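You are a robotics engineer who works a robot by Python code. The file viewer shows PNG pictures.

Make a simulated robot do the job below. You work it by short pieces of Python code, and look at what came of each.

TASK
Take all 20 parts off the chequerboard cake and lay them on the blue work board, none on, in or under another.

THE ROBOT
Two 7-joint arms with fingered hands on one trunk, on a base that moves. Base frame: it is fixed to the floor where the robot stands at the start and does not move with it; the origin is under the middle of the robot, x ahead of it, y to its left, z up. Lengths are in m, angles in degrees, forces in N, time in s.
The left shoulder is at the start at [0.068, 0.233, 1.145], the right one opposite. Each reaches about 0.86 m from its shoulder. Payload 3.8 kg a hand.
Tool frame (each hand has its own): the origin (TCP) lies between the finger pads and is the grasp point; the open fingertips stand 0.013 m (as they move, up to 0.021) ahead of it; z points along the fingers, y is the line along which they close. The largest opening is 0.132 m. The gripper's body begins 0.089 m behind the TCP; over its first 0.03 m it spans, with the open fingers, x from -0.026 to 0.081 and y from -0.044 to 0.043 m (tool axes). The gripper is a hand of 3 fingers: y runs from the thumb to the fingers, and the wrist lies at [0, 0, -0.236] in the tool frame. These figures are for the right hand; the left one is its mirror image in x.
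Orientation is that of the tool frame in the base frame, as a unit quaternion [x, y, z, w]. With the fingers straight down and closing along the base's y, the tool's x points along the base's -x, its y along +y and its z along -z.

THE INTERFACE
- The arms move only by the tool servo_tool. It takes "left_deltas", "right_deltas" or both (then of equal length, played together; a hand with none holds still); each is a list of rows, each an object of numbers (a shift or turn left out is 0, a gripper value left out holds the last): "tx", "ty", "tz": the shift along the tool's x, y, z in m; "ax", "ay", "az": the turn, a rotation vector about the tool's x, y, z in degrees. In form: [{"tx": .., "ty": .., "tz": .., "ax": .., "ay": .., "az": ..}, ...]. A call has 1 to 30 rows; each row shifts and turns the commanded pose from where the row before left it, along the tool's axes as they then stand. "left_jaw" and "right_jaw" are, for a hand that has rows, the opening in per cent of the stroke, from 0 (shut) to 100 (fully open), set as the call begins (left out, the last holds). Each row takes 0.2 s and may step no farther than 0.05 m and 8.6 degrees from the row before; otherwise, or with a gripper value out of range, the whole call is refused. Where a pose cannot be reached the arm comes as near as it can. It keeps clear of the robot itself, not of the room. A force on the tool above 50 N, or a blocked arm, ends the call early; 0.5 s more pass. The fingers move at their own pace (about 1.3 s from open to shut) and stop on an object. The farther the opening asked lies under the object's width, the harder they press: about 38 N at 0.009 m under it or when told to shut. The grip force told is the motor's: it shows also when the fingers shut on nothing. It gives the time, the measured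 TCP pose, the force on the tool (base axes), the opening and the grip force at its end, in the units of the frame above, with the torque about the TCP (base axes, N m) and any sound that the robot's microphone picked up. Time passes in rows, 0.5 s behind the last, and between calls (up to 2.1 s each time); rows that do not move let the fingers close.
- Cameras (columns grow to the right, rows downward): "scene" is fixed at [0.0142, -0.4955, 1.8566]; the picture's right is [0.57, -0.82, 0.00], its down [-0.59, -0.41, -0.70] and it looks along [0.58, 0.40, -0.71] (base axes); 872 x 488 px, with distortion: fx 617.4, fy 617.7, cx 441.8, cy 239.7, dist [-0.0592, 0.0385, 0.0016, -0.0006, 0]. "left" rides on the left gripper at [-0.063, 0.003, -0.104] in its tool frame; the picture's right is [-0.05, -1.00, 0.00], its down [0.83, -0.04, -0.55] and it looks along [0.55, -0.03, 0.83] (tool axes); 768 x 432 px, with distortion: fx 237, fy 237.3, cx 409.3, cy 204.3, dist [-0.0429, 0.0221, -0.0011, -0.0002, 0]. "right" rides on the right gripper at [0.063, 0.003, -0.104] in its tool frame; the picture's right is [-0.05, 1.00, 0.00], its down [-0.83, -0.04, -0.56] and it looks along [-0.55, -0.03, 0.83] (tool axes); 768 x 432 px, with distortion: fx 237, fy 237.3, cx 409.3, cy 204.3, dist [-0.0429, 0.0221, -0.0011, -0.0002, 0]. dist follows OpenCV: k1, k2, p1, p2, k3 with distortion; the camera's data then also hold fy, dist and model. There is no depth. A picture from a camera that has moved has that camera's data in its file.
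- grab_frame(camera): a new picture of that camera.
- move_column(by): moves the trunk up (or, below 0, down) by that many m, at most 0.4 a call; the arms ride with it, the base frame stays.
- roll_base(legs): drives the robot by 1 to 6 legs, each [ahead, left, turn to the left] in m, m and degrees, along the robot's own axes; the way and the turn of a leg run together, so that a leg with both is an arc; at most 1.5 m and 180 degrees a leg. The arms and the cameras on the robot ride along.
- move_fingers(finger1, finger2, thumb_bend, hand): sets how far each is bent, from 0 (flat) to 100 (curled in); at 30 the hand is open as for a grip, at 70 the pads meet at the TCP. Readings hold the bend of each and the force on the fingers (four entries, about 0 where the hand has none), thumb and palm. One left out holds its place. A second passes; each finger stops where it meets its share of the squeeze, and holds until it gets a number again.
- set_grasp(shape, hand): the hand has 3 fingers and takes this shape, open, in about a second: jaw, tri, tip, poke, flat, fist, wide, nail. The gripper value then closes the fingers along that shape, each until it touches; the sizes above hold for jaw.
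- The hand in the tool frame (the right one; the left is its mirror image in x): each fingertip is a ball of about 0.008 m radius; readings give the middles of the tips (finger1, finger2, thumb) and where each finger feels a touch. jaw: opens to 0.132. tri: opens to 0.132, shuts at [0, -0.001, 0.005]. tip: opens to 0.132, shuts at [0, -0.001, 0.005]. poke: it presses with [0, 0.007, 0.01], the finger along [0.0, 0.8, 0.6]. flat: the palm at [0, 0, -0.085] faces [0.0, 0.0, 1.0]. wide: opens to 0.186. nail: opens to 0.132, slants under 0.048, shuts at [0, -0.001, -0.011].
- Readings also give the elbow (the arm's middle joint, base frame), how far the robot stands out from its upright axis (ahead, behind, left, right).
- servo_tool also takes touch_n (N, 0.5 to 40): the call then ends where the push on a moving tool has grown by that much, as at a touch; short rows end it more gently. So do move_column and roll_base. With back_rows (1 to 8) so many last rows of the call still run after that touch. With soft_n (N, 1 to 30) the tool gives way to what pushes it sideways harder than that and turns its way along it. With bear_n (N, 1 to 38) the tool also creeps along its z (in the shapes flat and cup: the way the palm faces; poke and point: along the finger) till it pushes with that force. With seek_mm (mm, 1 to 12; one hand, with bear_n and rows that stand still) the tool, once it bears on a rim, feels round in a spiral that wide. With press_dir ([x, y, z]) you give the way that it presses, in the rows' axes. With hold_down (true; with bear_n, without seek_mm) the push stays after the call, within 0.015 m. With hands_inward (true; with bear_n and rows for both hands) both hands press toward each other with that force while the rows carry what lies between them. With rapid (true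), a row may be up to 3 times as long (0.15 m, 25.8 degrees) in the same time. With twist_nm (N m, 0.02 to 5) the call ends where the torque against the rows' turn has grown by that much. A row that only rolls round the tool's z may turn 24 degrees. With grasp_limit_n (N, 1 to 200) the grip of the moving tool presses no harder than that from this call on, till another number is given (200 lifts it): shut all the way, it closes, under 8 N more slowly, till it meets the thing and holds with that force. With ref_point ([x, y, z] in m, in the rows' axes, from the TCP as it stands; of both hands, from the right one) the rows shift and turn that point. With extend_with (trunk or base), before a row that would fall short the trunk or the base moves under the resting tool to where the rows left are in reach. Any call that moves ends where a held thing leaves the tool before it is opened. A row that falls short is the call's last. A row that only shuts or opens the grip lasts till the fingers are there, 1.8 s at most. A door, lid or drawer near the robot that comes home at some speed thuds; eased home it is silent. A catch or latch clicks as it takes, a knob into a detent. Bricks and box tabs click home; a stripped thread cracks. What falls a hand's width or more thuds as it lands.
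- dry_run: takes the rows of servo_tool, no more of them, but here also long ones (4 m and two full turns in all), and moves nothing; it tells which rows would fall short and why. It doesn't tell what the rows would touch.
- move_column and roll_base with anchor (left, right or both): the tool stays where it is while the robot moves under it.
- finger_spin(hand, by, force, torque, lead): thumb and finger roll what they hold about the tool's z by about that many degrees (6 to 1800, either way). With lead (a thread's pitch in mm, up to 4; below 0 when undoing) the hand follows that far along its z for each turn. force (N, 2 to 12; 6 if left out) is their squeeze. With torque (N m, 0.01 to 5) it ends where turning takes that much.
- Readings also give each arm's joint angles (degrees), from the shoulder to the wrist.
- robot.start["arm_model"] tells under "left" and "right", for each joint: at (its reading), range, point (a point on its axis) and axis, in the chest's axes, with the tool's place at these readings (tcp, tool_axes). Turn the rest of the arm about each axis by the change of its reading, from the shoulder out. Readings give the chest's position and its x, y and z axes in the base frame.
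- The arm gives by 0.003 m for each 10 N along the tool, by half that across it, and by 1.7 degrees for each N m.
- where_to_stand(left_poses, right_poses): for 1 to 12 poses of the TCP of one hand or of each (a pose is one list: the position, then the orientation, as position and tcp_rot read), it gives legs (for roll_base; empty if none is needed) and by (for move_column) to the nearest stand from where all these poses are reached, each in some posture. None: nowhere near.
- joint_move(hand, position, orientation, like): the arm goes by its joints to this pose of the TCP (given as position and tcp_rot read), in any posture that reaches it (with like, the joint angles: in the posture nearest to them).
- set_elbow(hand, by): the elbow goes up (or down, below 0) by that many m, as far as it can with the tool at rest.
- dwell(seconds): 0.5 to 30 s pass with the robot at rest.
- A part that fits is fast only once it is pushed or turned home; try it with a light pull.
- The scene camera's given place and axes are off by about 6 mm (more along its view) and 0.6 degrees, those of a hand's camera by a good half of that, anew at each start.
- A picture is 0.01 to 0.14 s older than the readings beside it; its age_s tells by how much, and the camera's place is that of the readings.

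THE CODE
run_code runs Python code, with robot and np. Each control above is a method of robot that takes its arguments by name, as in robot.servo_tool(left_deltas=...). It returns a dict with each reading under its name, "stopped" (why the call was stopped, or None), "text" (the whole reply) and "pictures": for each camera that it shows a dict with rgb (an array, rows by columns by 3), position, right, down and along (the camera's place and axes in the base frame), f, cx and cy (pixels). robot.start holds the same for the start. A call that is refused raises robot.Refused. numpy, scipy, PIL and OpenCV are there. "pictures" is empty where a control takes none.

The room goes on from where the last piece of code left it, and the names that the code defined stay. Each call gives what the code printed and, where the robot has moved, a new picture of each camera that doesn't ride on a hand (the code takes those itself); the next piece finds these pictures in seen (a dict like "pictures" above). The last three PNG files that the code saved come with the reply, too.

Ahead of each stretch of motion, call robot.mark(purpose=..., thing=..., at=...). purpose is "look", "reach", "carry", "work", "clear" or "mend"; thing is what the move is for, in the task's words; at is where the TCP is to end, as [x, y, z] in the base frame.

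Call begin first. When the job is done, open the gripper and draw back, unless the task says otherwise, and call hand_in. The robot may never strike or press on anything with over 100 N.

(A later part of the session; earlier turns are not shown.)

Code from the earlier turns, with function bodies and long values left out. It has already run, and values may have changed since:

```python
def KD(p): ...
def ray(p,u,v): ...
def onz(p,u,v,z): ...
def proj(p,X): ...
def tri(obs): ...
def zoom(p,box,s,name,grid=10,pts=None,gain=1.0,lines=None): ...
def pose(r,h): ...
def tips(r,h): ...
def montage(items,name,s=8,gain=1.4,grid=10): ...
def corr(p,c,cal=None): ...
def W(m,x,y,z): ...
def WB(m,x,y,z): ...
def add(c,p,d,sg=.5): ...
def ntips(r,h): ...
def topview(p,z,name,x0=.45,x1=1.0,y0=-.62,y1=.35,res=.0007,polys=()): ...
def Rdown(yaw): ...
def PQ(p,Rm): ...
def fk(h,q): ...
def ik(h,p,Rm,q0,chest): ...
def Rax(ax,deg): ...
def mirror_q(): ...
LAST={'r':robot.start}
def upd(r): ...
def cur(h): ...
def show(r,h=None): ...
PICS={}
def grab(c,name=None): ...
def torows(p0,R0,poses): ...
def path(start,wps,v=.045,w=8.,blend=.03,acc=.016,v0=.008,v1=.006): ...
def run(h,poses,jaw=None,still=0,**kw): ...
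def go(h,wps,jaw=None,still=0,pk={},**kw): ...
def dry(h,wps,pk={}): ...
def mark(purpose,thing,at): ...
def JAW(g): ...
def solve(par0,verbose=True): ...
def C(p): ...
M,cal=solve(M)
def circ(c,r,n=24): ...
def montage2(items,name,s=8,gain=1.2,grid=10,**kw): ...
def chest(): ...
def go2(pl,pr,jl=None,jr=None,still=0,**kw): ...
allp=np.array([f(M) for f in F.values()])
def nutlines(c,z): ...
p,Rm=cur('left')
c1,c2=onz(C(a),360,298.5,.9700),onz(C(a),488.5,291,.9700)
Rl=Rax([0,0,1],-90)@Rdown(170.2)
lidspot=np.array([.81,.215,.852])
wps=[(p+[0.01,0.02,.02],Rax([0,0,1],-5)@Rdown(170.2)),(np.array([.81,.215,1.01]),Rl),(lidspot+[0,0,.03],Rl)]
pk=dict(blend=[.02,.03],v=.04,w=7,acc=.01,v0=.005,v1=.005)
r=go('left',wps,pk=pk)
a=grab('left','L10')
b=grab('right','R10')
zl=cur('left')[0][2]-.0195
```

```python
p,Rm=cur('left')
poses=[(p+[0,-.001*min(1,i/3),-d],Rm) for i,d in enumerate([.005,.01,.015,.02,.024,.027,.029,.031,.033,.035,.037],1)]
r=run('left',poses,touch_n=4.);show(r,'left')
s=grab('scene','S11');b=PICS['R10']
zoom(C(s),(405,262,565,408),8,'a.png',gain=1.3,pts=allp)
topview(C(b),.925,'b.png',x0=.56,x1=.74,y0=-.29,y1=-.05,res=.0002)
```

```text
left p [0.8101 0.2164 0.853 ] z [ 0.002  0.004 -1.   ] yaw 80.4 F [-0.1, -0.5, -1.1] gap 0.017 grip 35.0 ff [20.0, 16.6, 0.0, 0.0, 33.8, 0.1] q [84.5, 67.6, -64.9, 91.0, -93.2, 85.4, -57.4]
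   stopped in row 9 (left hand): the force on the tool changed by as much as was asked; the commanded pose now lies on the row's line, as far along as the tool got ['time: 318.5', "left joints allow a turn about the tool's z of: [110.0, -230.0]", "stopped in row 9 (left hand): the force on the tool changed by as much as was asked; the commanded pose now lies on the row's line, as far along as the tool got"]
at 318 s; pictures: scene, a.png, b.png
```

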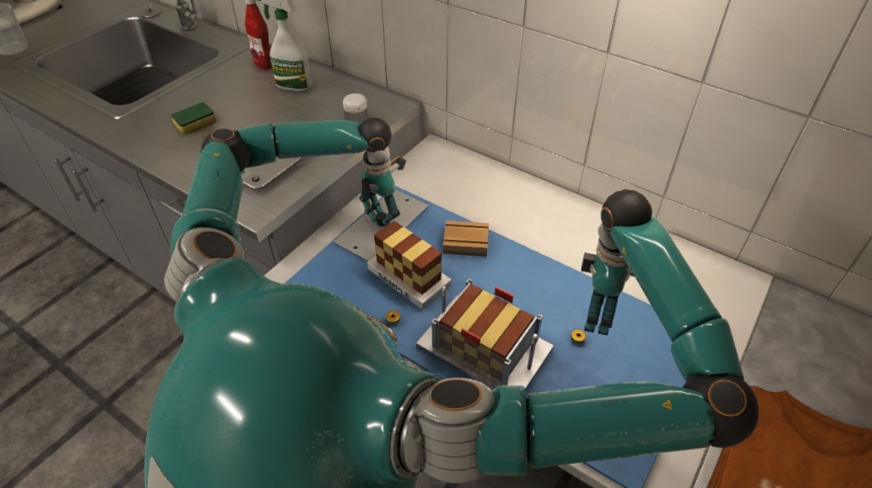

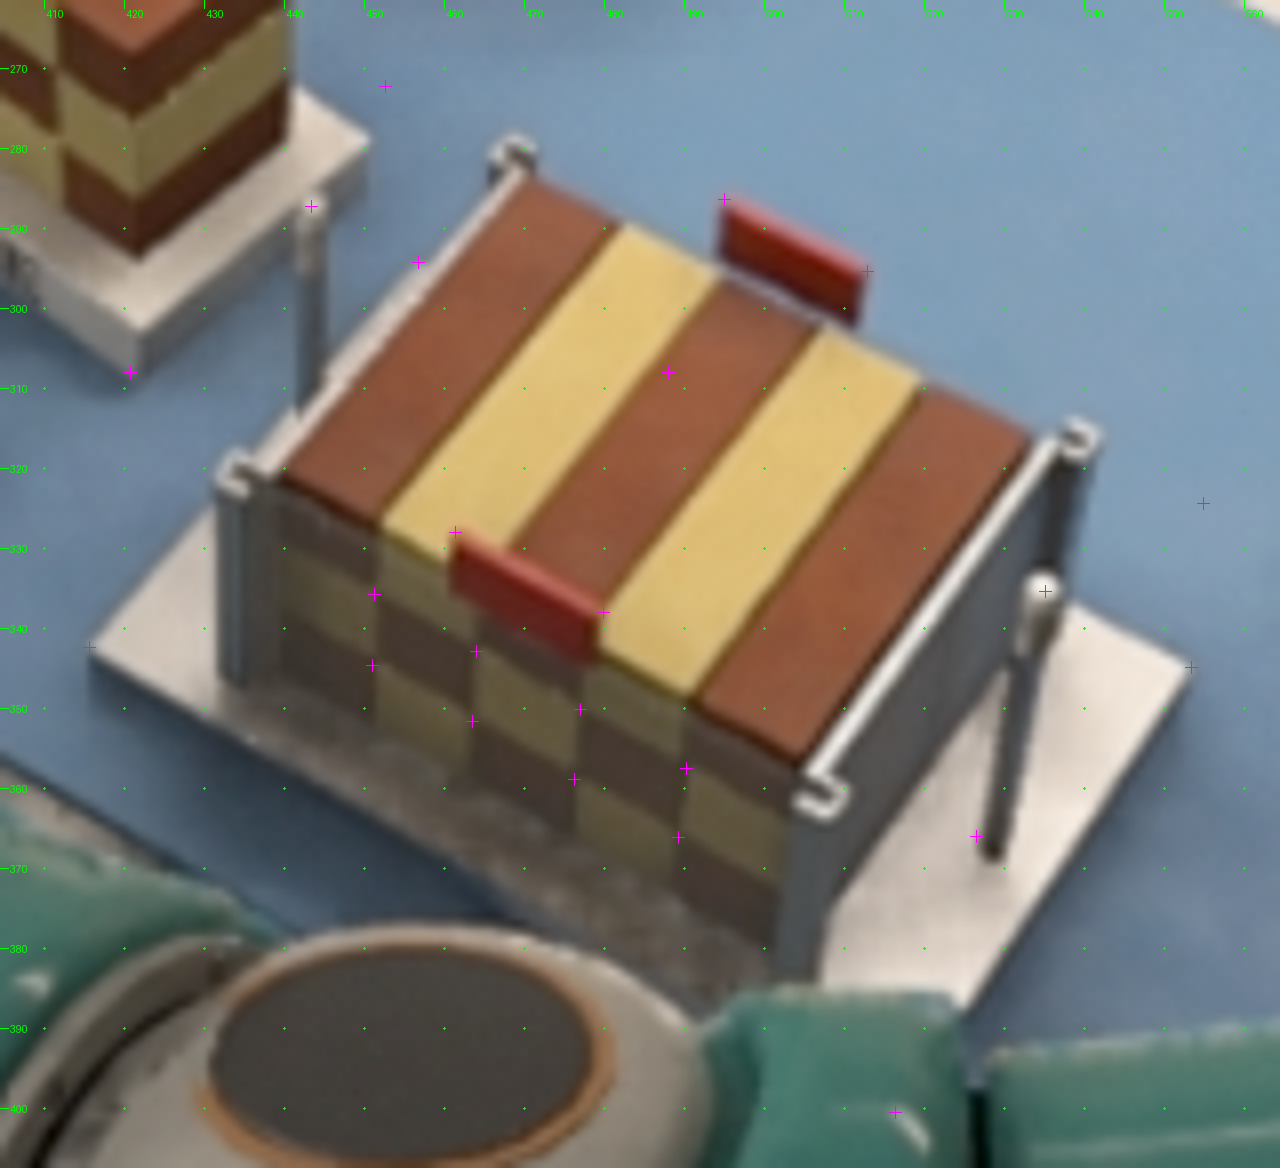

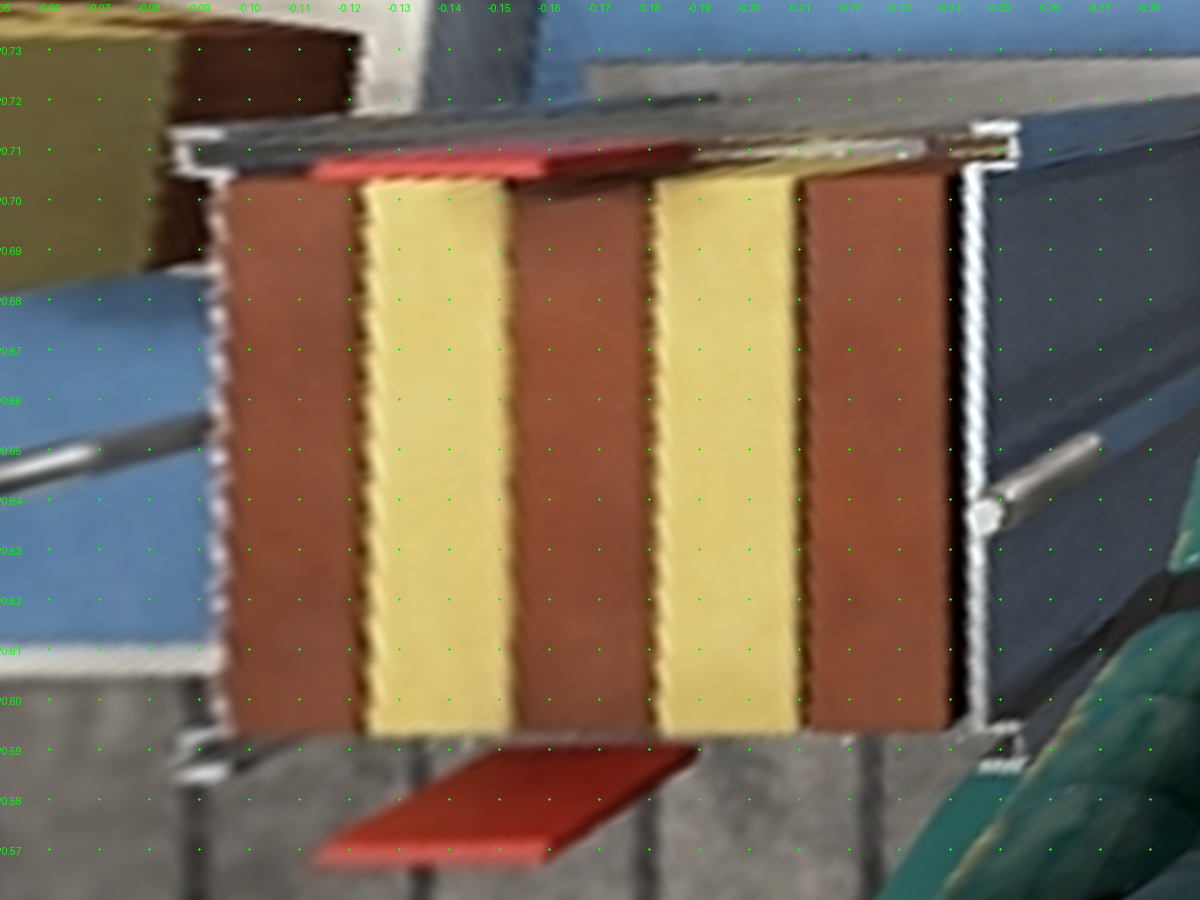

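```python
p,Rm=cur('left');park=np.array([.76,.15,1.03])
mark('clear','lid',park)
poses=[(p,Rm)]*2+path((p,Rm),[(p+[0,0,.13],Rdown(110)),(park,Rdown(175))],blend=.05)
r=run('left',poses[:6],JAW(.05)) if False else run('left',poses,JAW(.06));show(r,'left')
tabF=W(M,M['ta'],0,.9425);Rt=Rdown(180.5)
mark('reach','far pane',tabF)
r=go('right',[(tabF+[0,0,.05],Rt),(tabF,Rt)],JAW(.024),pk=dict(blend=.03,v1=.004,acc=.012));show(r,'right')
b=grab('right','R11');a=grab('left','L11')
zoom(C(b),(200,20,620,330),3,'b.png',grid=0,pts=allp,gain=1.2)
zoom(C(a),(0,0,768,432),2,'a.png',grid=0,pts=allp,gain=1.2)
```

```text
left p [0.7604 0.1517 1.0327] z [ 0.003 -0.003 -1.   ] yaw 174.9 F [-0.6, -0.3, -0.3] gap 0.0596 grip 0.1 ff [0.0, 0.0, 0.0, 0.0, 0.1, 0.1] q [103.0, 69.9, -60.0, 101.3, -78.4, 102.1, 51.9]
   None ['time: 323.4', "left joints allow a turn about the tool's z of: [220.0, -120.0]"]
right p [ 0.7127 -0.17    0.9407] z [-0.001 -0.007 -1.   ] yaw -179.4 F [-0.4, -0.2, 1.0] gap 0.0233 grip 0.2 ff [0.0, 0.0, 0.0, 0.0, 0.1, 0.1] q [98.3, 54.2, -63.6, 111.5, -87.1, 96.1, 78.4]
   None ['time: 325.4', "right joints allow a turn about the tool's z of: [90.0, -250.0]"]
at 325 s; pictures: scene, b.png, a.png
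```

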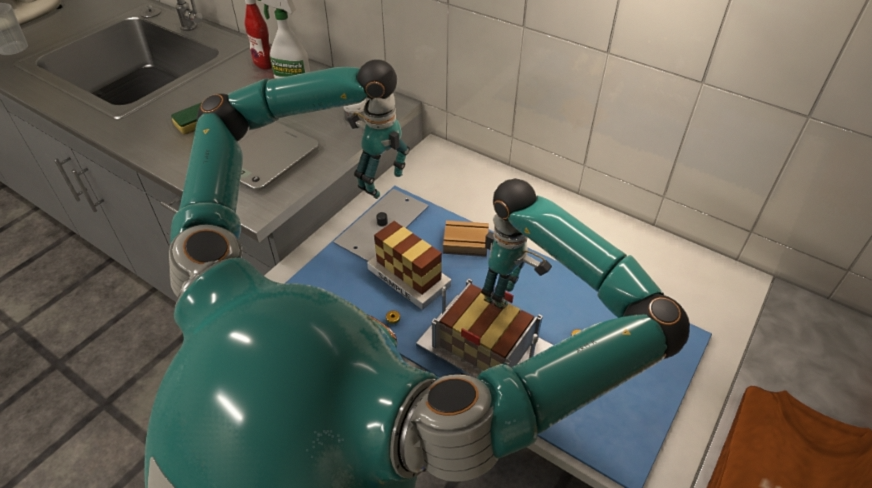

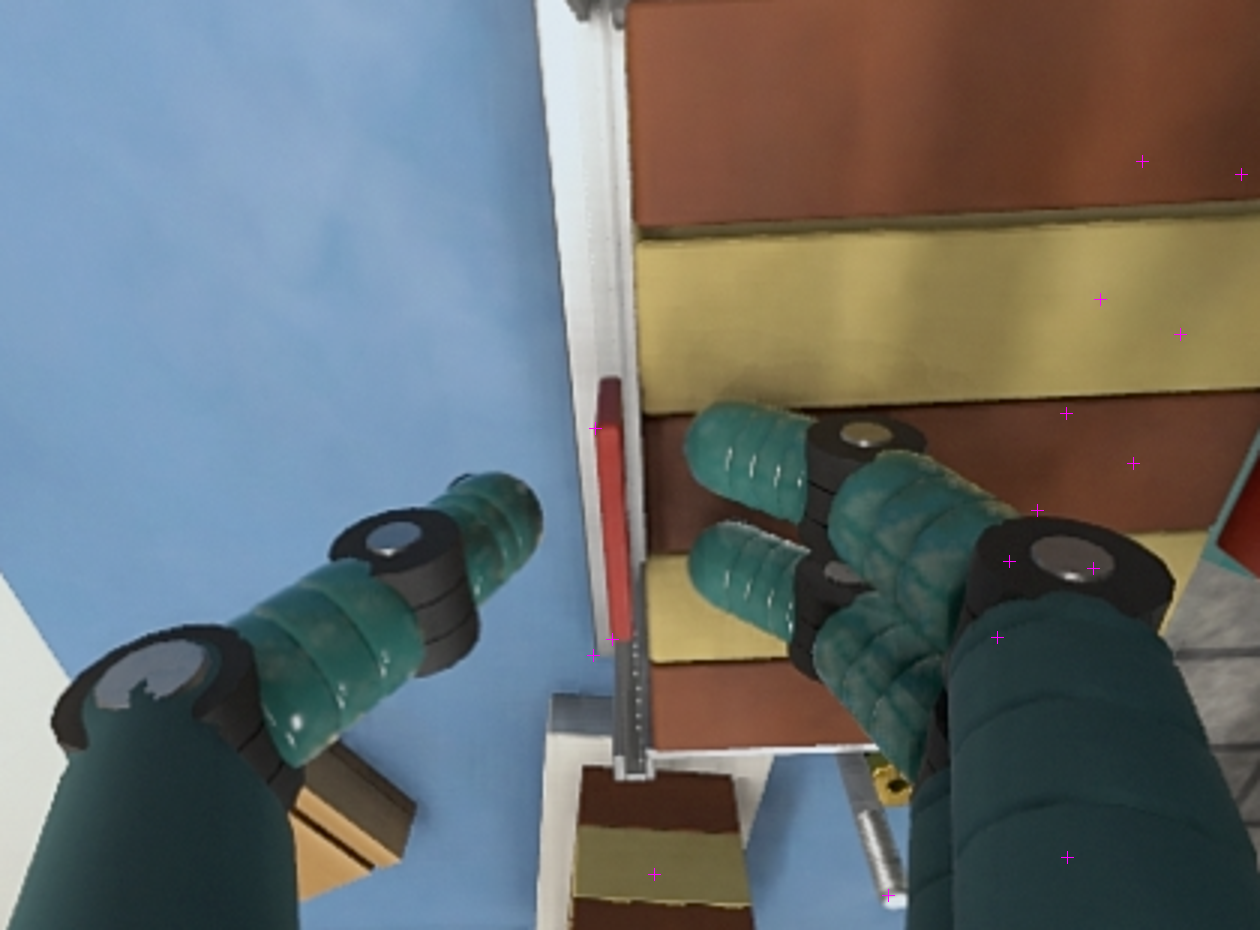

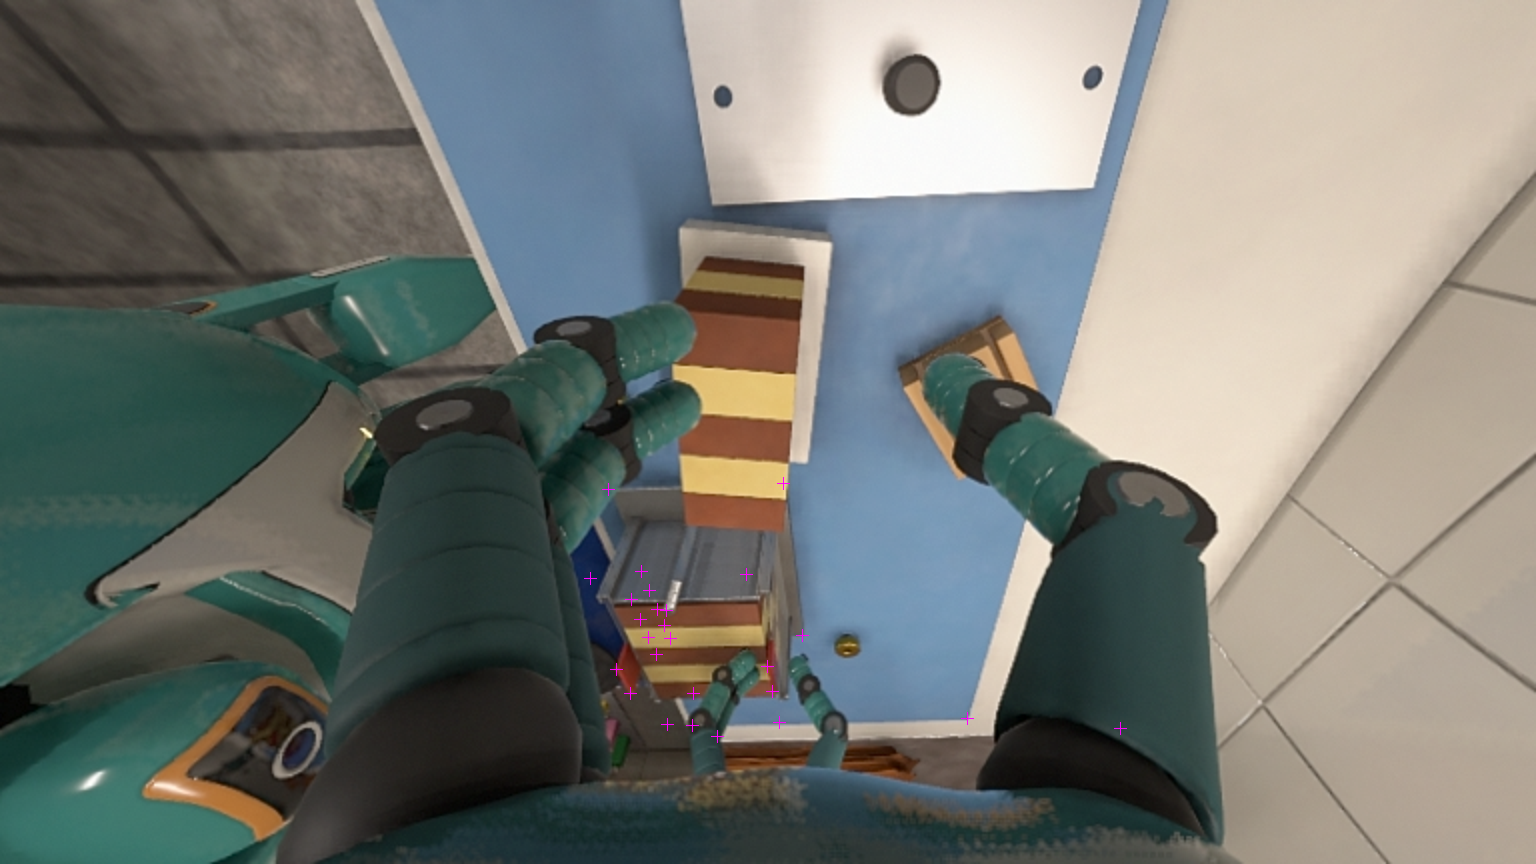

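```python
r=upd(robot.servo_tool(right_deltas=[dict(tx=0.)],right_jaw=0,grasp_limit_n=20));show(r,'right');print(r['right_fingertips'])
b=grab('right','R12')
p,Rm=cur('right');GRIP1=(p.copy(),Rm.copy())
mark('carry','far pane',[.86,-.157,.851])
poses=[(p+[0,0,d],Rm) for d in np.r_[.004,np.arange(.009,.105,.005)]]
r=run('right',poses,touch_n=10.);show(r,'right');print(r['right_fingertips'])
b2=grab('right','R13');a=grab('left','L13')
zoom(C(b2),(200,20,620,330),3,'b.png',grid=20,pts=allp,gain=1.2)
zoom(C(a),(290,250,490,410),6,'a.png',grid=0,pts=allp,gain=1.2)
```

```text
right p [ 0.7128 -0.17    0.941 ] z [-0.001 -0.007 -1.   ] yaw -179.4 F [-0.9, -0.2, -0.3] gap 0.0 grip 19.2 ff [8.2, 9.7, 0.1, 0.1, 17.7, 0.1] q [98.3, 54.2, -63.5, 111.5, -87.1, 96.1, 78.3]
   None ['time: 327.0', "right joints allow a turn about the tool's z of: [90.0, -250.0]"]
[[0.0122, 0.0068, 0.005], [-0.012, 0.0068, 0.0053], [-0.0004, -0.0087, 0.004]]
right p [ 0.7114 -0.1705  1.0465] z [-0.001 -0.004 -1.   ] yaw -179.4 F [-0.3, 0.7, -1.2] gap 0.0 grip 19.6 ff [8.9, 9.4, 0.0, 0.0, 18.2, 0.1] q [110.6, 56.2, -62.0, 106.4, -75.0, 102.0, 76.8]
   None ['time: 331.7', "right joints allow a turn about the tool's z of: [100.0, -250.0]"]
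[[0.0122, 0.0068, 0.005], [-0.012, 0.0068, 0.0053], [-0.0004, -0.0087, 0.004]]
at 332 s; pictures: scene, b.png, a.png
```

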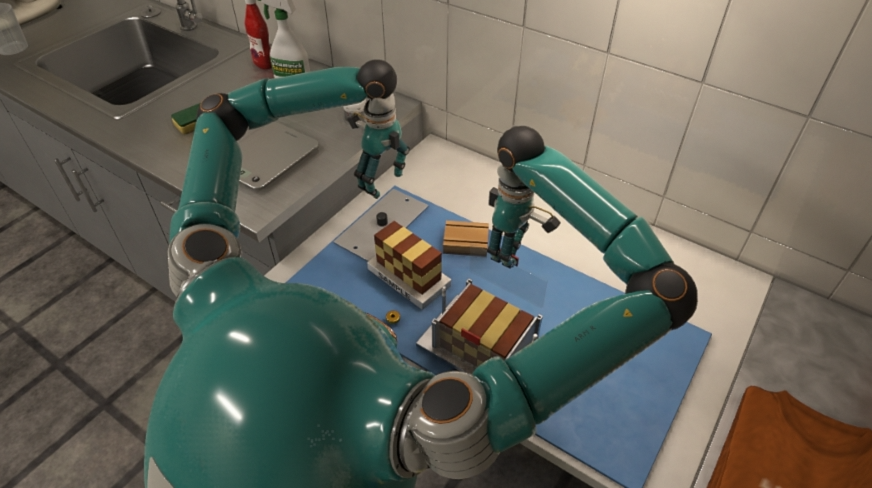

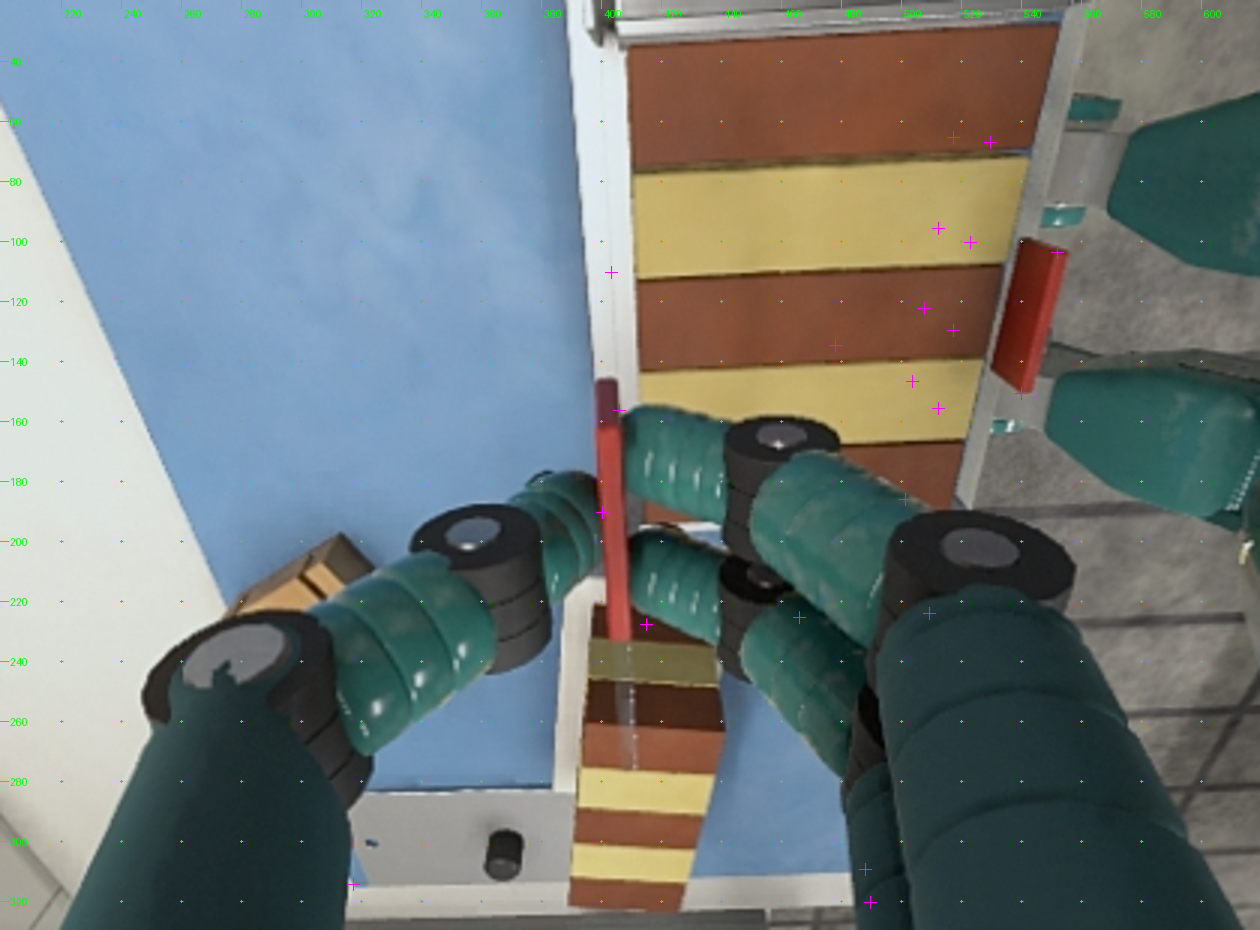

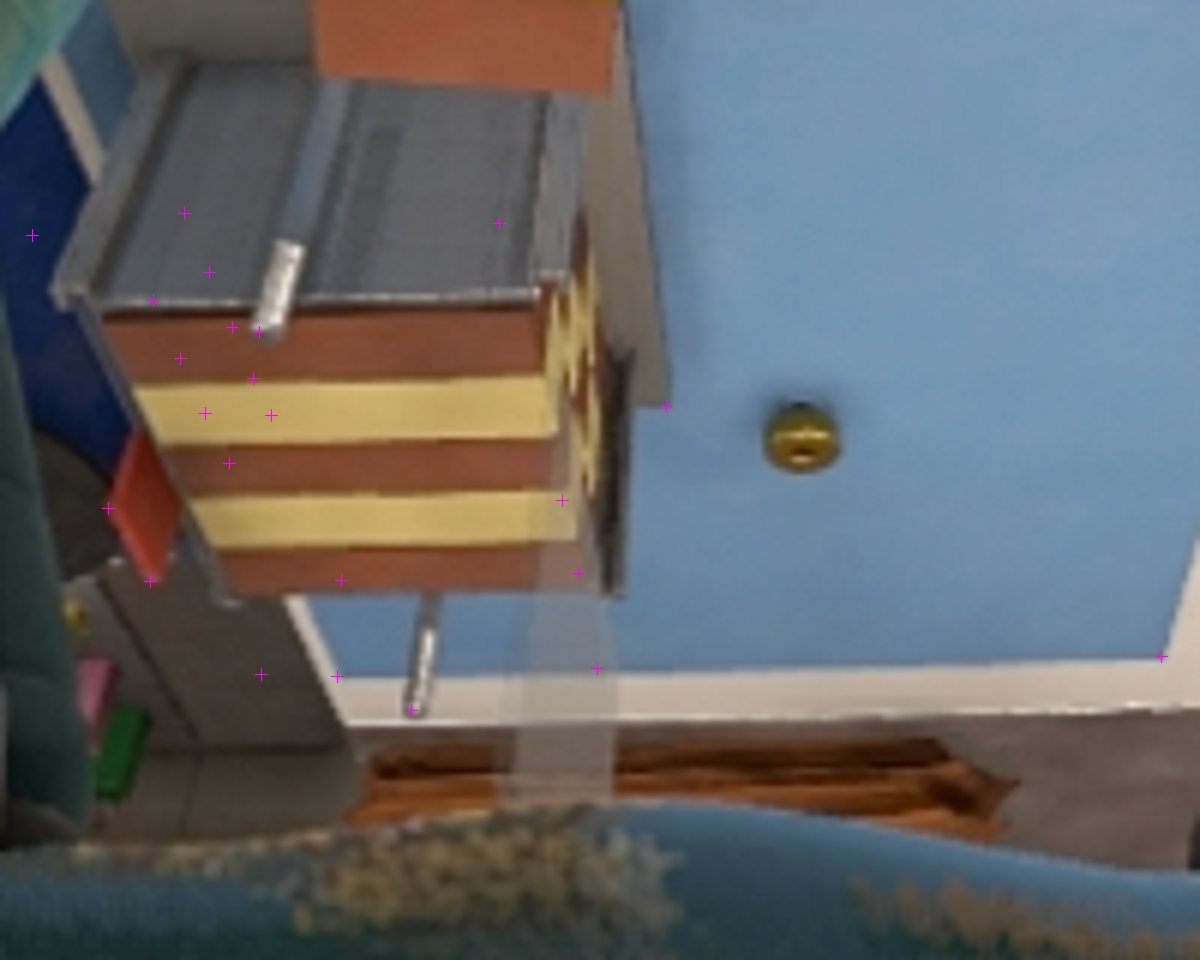

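```python
def intool(pic,h,u,v,xplane):
    p,Rm=pose(pic['r'],h);o,d=ray(C(pic),u,v);o=Rm.T@(o-p);d=Rm.T@d
    return o+d*(xplane-o[0])/d[0]
for n,(u,v,x) in dict(dist=(460,165,.021),mid=(526,202,.022),distR=(479,167,.021),midR=(557,210,.022),thd=(357,197,.009),thm=(279,237,.0105),tabtop1=(403,162,.02),tabtop2=(406.5,233,-.02),tabbot=(402,146,.02)).items(): print(n,intool(b2,'right',u,v,x))
def Rpane(pitch,yaw=90.5): return Rax([0,0,1],yaw)@Rax([0,1,0],-(90-pitch))@Rdown(180)
Lp=.093
def pinch2tcp(pp,Rm): return np.array(pp)-Rm@np.array([0,-.001,.005])
def pane_way(xc,yb):
    Rq=Rpane(40);d=Rq[:,2]
    edge=np.array([xc,yb,.8288+.002])
    t=pinch2tcp(edge-d*Lp,Rq)
    return Rq,edge,t
Rq,edge,t=pane_way(.858,-.062);print(t)
p,Rm=cur('right')
wps=[(p+[.03,0,.012],Rdown(186)),(np.array([.85,-.16,1.02]),Rpane(58,65)),(t+[0,0,.05],Rq),(t+[0,0,.004],Rq)]
pk=dict(blend=[.02,.06,.03],v=.04,w=7,acc=.01,v0=.005,v1=.004)
ps=path(cur('right'),wps,**pk)
for q,Rr in ps:
    cs=np.array([q+Rr@np.array([sx*.08,0,.098]) for sx in(1,-1)]);print(q.round(3),cs.round(3).tolist())
dry('right',wps,pk)
```

```text
dist [ 0.021   0.0253 -0.0133]
mid [ 0.022   0.0393 -0.0428]
distR [ 0.021   0.0322 -0.0159]
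midR [ 0.022   0.046  -0.0474]
thd [ 0.009  -0.0177 -0.0146]
thm [ 0.0105 -0.0392 -0.0406]
tabtop1 [ 0.02    0.0024 -0.0055]
tabtop2 [-0.02    0.0016 -0.0052]
tabbot [0.02   0.0015 0.0144]
[ 0.8587 -0.1377  0.893 ]
[ 0.716 -0.17   1.048] [[0.718, -0.251, 0.951], [0.714, -0.091, 0.95]]
[ 0.73  -0.17   1.054] [[0.735, -0.25, 0.956], [0.724, -0.091, 0.956]]
[ 0.745 -0.17   1.057] [[0.757, -0.248, 0.958], [0.735, -0.09, 0.96]]
[ 0.755 -0.169  1.054] [[0.779, -0.242, 0.953], [0.742, -0.087, 0.958]]
[ 0.766 -0.168  1.05 ] [[0.803, -0.235, 0.948], [0.75, -0.084, 0.957]]
[ 0.778 -0.167  1.046] [[0.826, -0.225, 0.944], [0.757, -0.082, 0.955]]
[ 0.789 -0.166  1.041] [[0.848, -0.215, 0.941], [0.764, -0.08, 0.953]]
[ 0.801 -0.165  1.037] [[0.869, -0.204, 0.938], [0.77, -0.078, 0.95]]
[ 0.812 -0.164  1.033] [[0.889, -0.191, 0.937], [0.777, -0.078, 0.948]]
[ 0.824 -0.163  1.029] [[0.908, -0.178, 0.936], [0.784, -0.078, 0.945]]
[ 0.835 -0.161  1.025] [[0.925, -0.165, 0.936], [0.79, -0.078, 0.941]]
[ 0.844 -0.159  1.018] [[0.938, -0.15, 0.933], [0.795, -0.078, 0.935]]
[ 0.85  -0.156  1.006] [[0.944, -0.132, 0.925], [0.795, -0.075, 0.927]]
[ 0.853 -0.151  0.991] [[0.945, -0.113, 0.913], [0.791, -0.071, 0.916]]
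[ 0.855 -0.146  0.973] [[0.944, -0.094, 0.9], [0.786, -0.067, 0.903]]
[ 0.857 -0.141  0.956] [[0.941, -0.075, 0.888], [0.781, -0.065, 0.89]]
[ 0.858 -0.138  0.937] [[0.938, -0.062, 0.874], [0.778, -0.064, 0.874]]
[ 0.859 -0.138  0.915] [[0.938, -0.062, 0.852], [0.778, -0.063, 0.852]]
[ 0.859 -0.138  0.901] [[0.938, -0.062, 0.838], [0.778, -0.063, 0.838]]
[ 0.859 -0.138  0.897] [[0.938, -0.062, 0.834], [0.778, -0.063, 0.834]]
20 every row is in reach
right fingertips at the last pose, as now bent (base frame): [[0.871, -0.139, 0.888], [0.847, -0.139, 0.888], [0.859, -0.13, 0.9]]
at 332 s; pictures: scene
```

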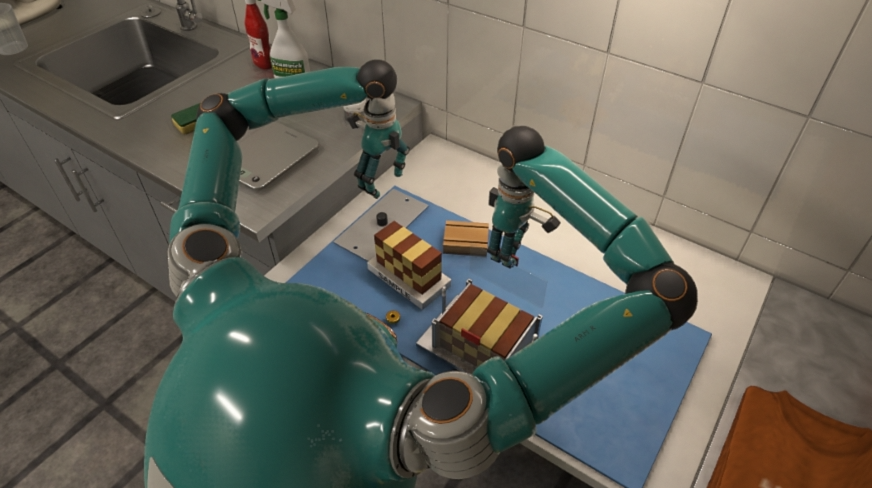

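```python
def pane_way(xc,yb,pitch=38):
    Rq=Rpane(pitch);d=Rq[:,2]
    edge=np.array([xc,yb,.8288+.002])
    return Rq,edge,pinch2tcp(edge-d*Lp,Rq)
Rq,edge,t=pane_way(.858,-.064)
wps=[(p+[.03,0,.012],Rdown(186)),(np.array([.85,-.16,1.02]),Rpane(58,65)),(t+[0,0,.05],Rq),(t+[0,0,.004],Rq)]
r=go('right',wps,pk=pk);show(r,'right');print(r['right_fingertips'],r['right_elbow'])
b=grab('right','R14');a=grab('left','L14')
p,Rm=cur('right')
def panelines(p,Rm):
    q=[p+Rm@np.array(v) for v in [(.08,0,.0145),(.08,0,.0985),(-.08,0,.0985),(-.08,0,.0145)]]
    return list(zip(q,q[1:]+q[:1]))
zoom(C(b),(200,0,620,330),3,'b.png',grid=20,gain=1.2,lines=panelines(p,Rm))
zoom(C(a),(370,190,570,390),5,'a.png',grid=0,gain=1.2,lines=panelines(p,Rm))
```

```text
right p [ 0.8594 -0.1425  0.8934] z [-0.003  0.792 -0.611] yaw -89.9 F [0.3, -0.5, 0.0] gap 0.0 grip 20.0 ff [9.1, 9.3, 0.1, 0.0, 17.9, 0.0] q [74.3, 49.6, -45.2, 74.0, -65.4, 66.6, -64.8]
   None ['time: 336.4', "right joints allow a turn about the tool's z of: [290.0, -110.0]"]
[[0.0122, 0.0068, 0.005], [-0.012, 0.0068, 0.0053], [-0.0004, -0.0087, 0.004]] [0.5973, -0.4731, 1.0269]
at 336 s; pictures: scene, b.png, a.png
```

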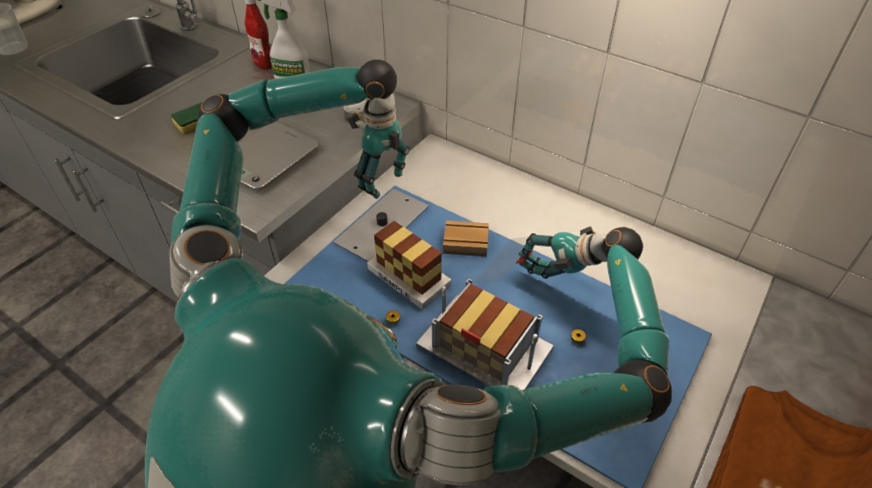

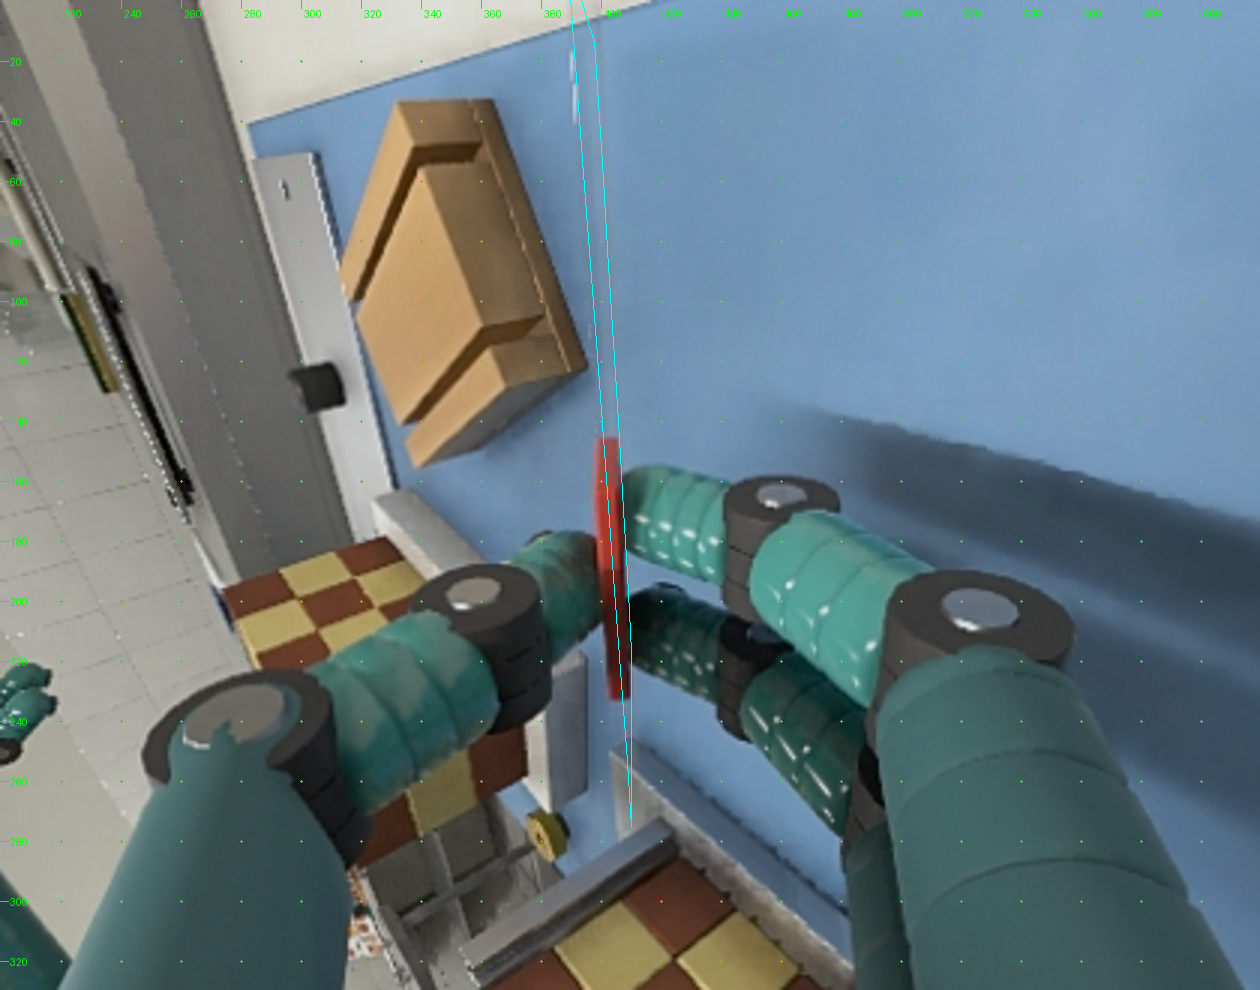

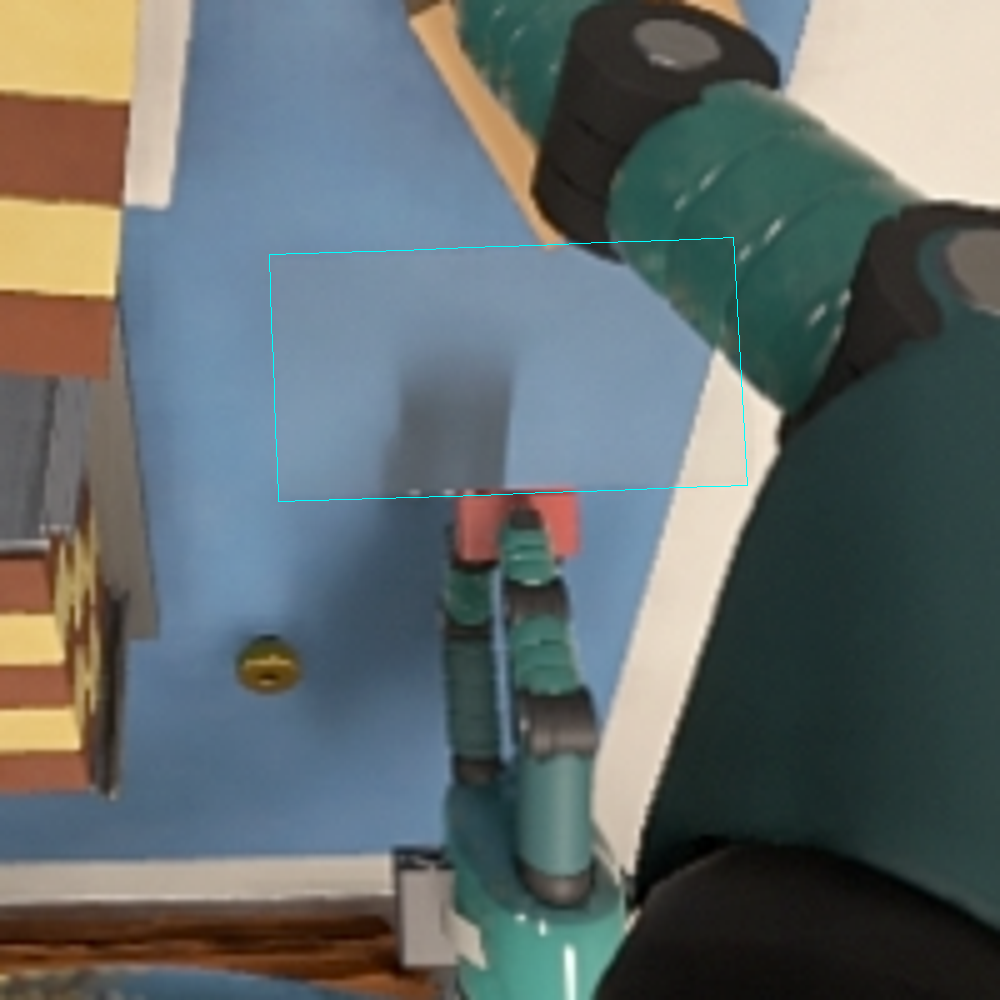

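```python
def arc(edge,Rq,a0,a1,n):
    out=[]
    for al in np.radians(np.linspace(a0,a1,n)):
        out.append((pinch2tcp(edge-Lp*np.array([-.009*np.cos(al),np.cos(al),-np.sin(al)]),Rq),Rq))
    return out
ps=arc(edge,Rq,37,9.5,11);print(ps[-1][0])
r=run('right',ps,touch_n=6.);show(r,'right');print(r['right_fingertips'])
b=grab('right','R15');a=grab('left','L15')
zoom(C(b),(200,0,620,330),3,'b.png',grid=20,gain=1.2)
zoom(C(a),(370,190,570,390),5,'a.png',grid=0,gain=1.2)
```

```text
[ 0.8589 -0.1603  0.8484]
right p [ 0.8591 -0.1608  0.8505] z [-0.006  0.789 -0.614] yaw -88.8 F [-0.6, -0.1, 3.3] gap 0.0 grip 20.5 ff [12.8, 11.6, 0.1, 0.0, 23.7, 0.1] q [70.8, 48.3, -45.2, 69.9, -65.3, 66.7, -71.8]
   None ['time: 338.9', "right joints allow a turn about the tool's z of: [300.0, -100.0]"]
[[0.0121, 0.0071, 0.0058], [-0.0119, 0.0082, 0.006], [-0.0001, -0.0077, 0.0035]]
at 339 s; pictures: scene, b.png, a.png
```

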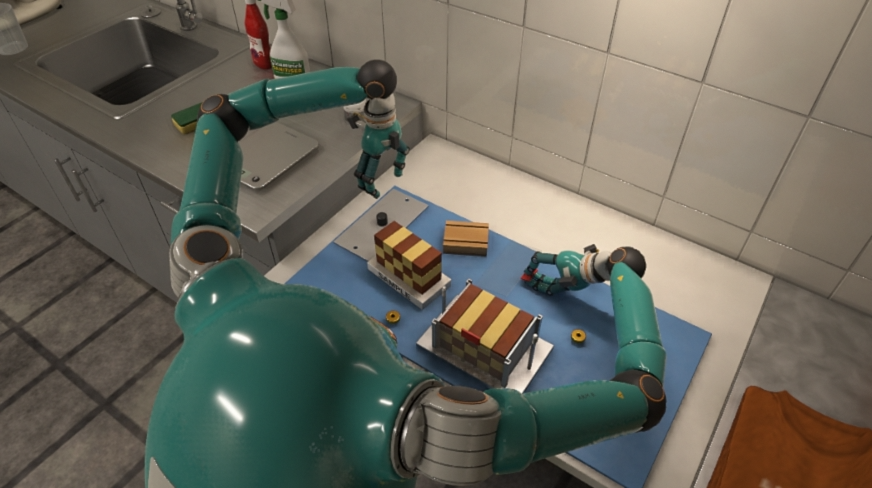

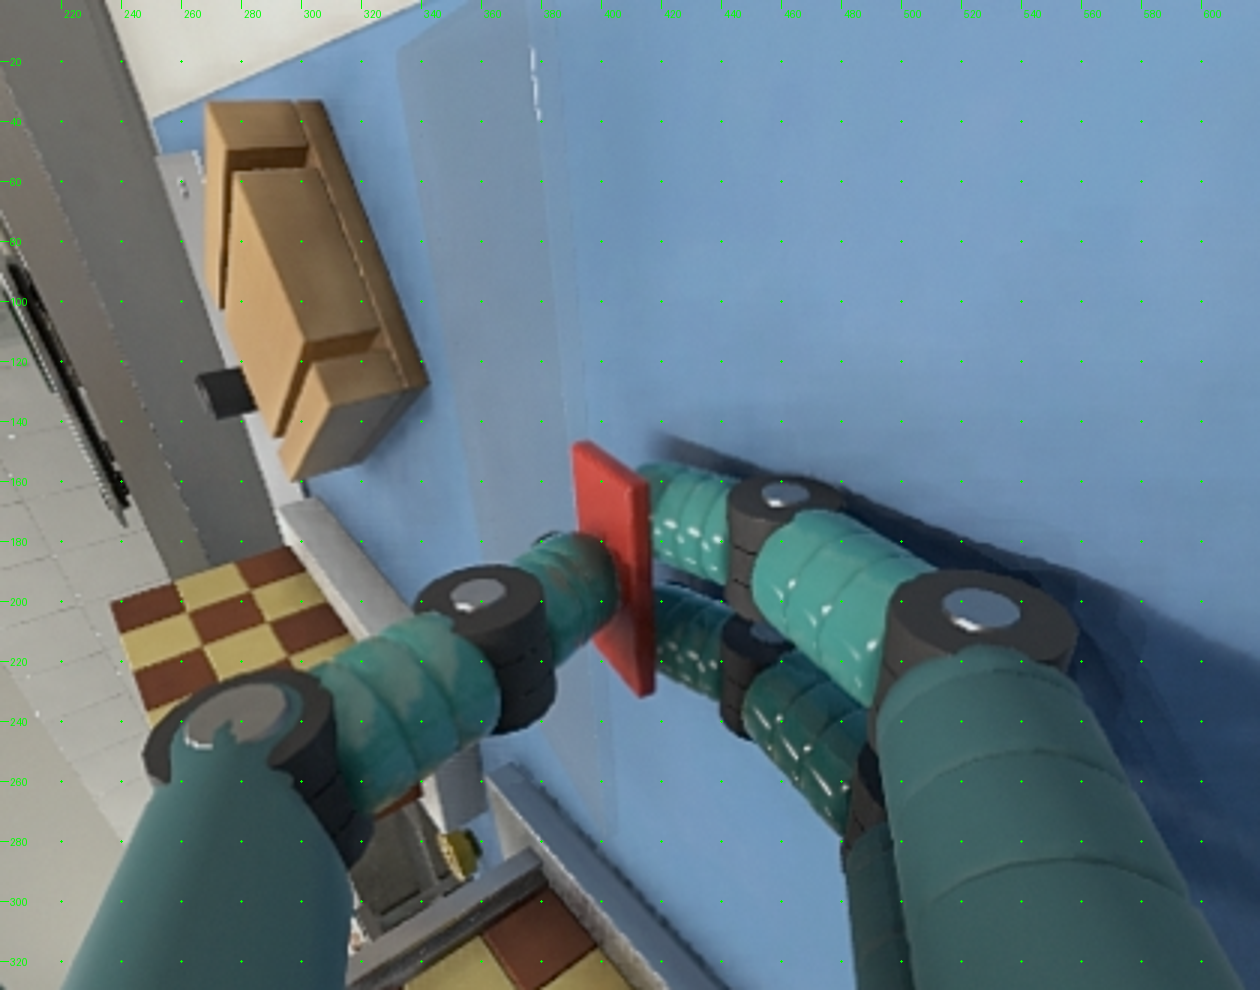

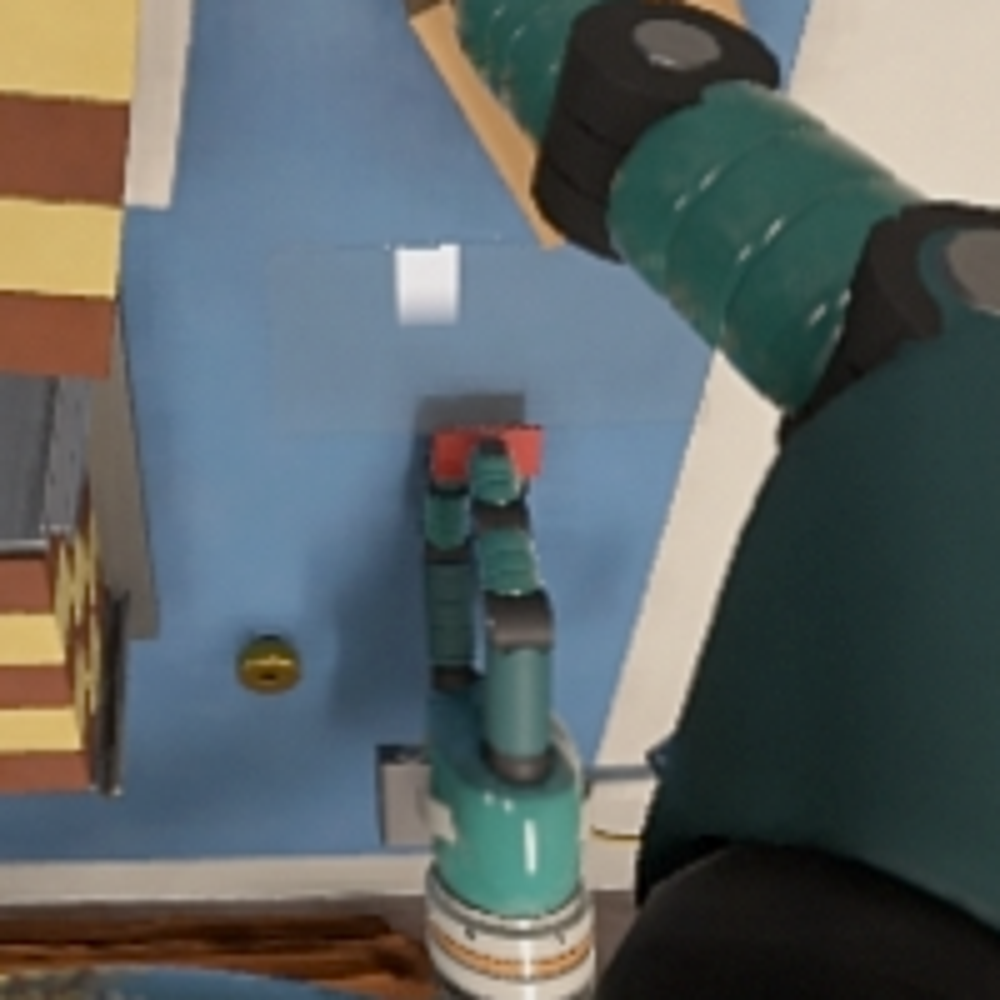

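```python
print(LAST['r']['right_bend'])
def rollout():
    p,Rm=cur('right');ft=np.array(LAST['r']['right_fingertips']);ct=ft[:2].mean(0);c=p+Rm@ct
    out=[]
    for pit,back,dz in [(42,.001,0),(48,.002,-.001),(54,.004,-.001),(60,.007,-.001),(65,.012,-.001),(69,.019,-.001),(72,.027,0),(74,.034,.005),(76,.038,.015)]:
        Rr=Rpane(pit);out.append((c+[0,-back,dz]-Rr@ct,Rr))
    return out
mark('clear','far pane',[.859,-.195,.86])
r=upd(robot.move_fingers(thumb_bend=55,hand='right'));show(r,'right');print(r['right_fingertips'],r['right_bend'])
b=grab('right','R16')
r=run('right',rollout());show(r,'right')
b2=grab('right','R17');a=grab('left','L17')
montage2([(b,(280,60,540,280)),(b2,(280,60,540,280))],'b.png',s=3,grid=20)
zoom(C(a),(370,190,570,390),5,'a.png',grid=0,gain=1.2)
```

```text
[70.0, 70.0, 71.0]
right p [ 0.8583 -0.1605  0.8487] z [-0.005  0.786 -0.618] yaw -89.0 F [0.3, -0.5, 2.9] gap 0.026 grip 1.7 ff [1.6, 1.2, 0.0, 0.1, 0.0, 0.1] q [70.9, 48.3, -45.3, 69.9, -65.5, 66.6, -71.5]
   None ['time: 339.9']
[[0.0115, 0.0071, 0.0047], [-0.0115, 0.0074, 0.0049], [0.0002, -0.0323, 0.0028]] [70.0, 70.0, 54.0]
right p [ 0.8582 -0.161   0.8466] z [-0.011  0.648 -0.762] yaw -89.5 F [-0.4, -1.3, 0.7] gap 0.0275 grip 0.0 ff [0.0, 0.1, 0.0, 0.0, 0.0, 0.0] q [76.9, 49.5, -51.7, 73.3, -73.4, 68.0, -61.6]
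   stopped in row 4 (right hand): the held thing left the tool; the commanded pose is now the measured one ['time: 341.1', "right joints allow a turn about the tool's z of: [280.0, -110.0]", 'stopped in row 4 (right hand): the held thing left the tool; the commanded pose is now the measured one']
at 341 s; pictures: scene, b.png, a.png
```

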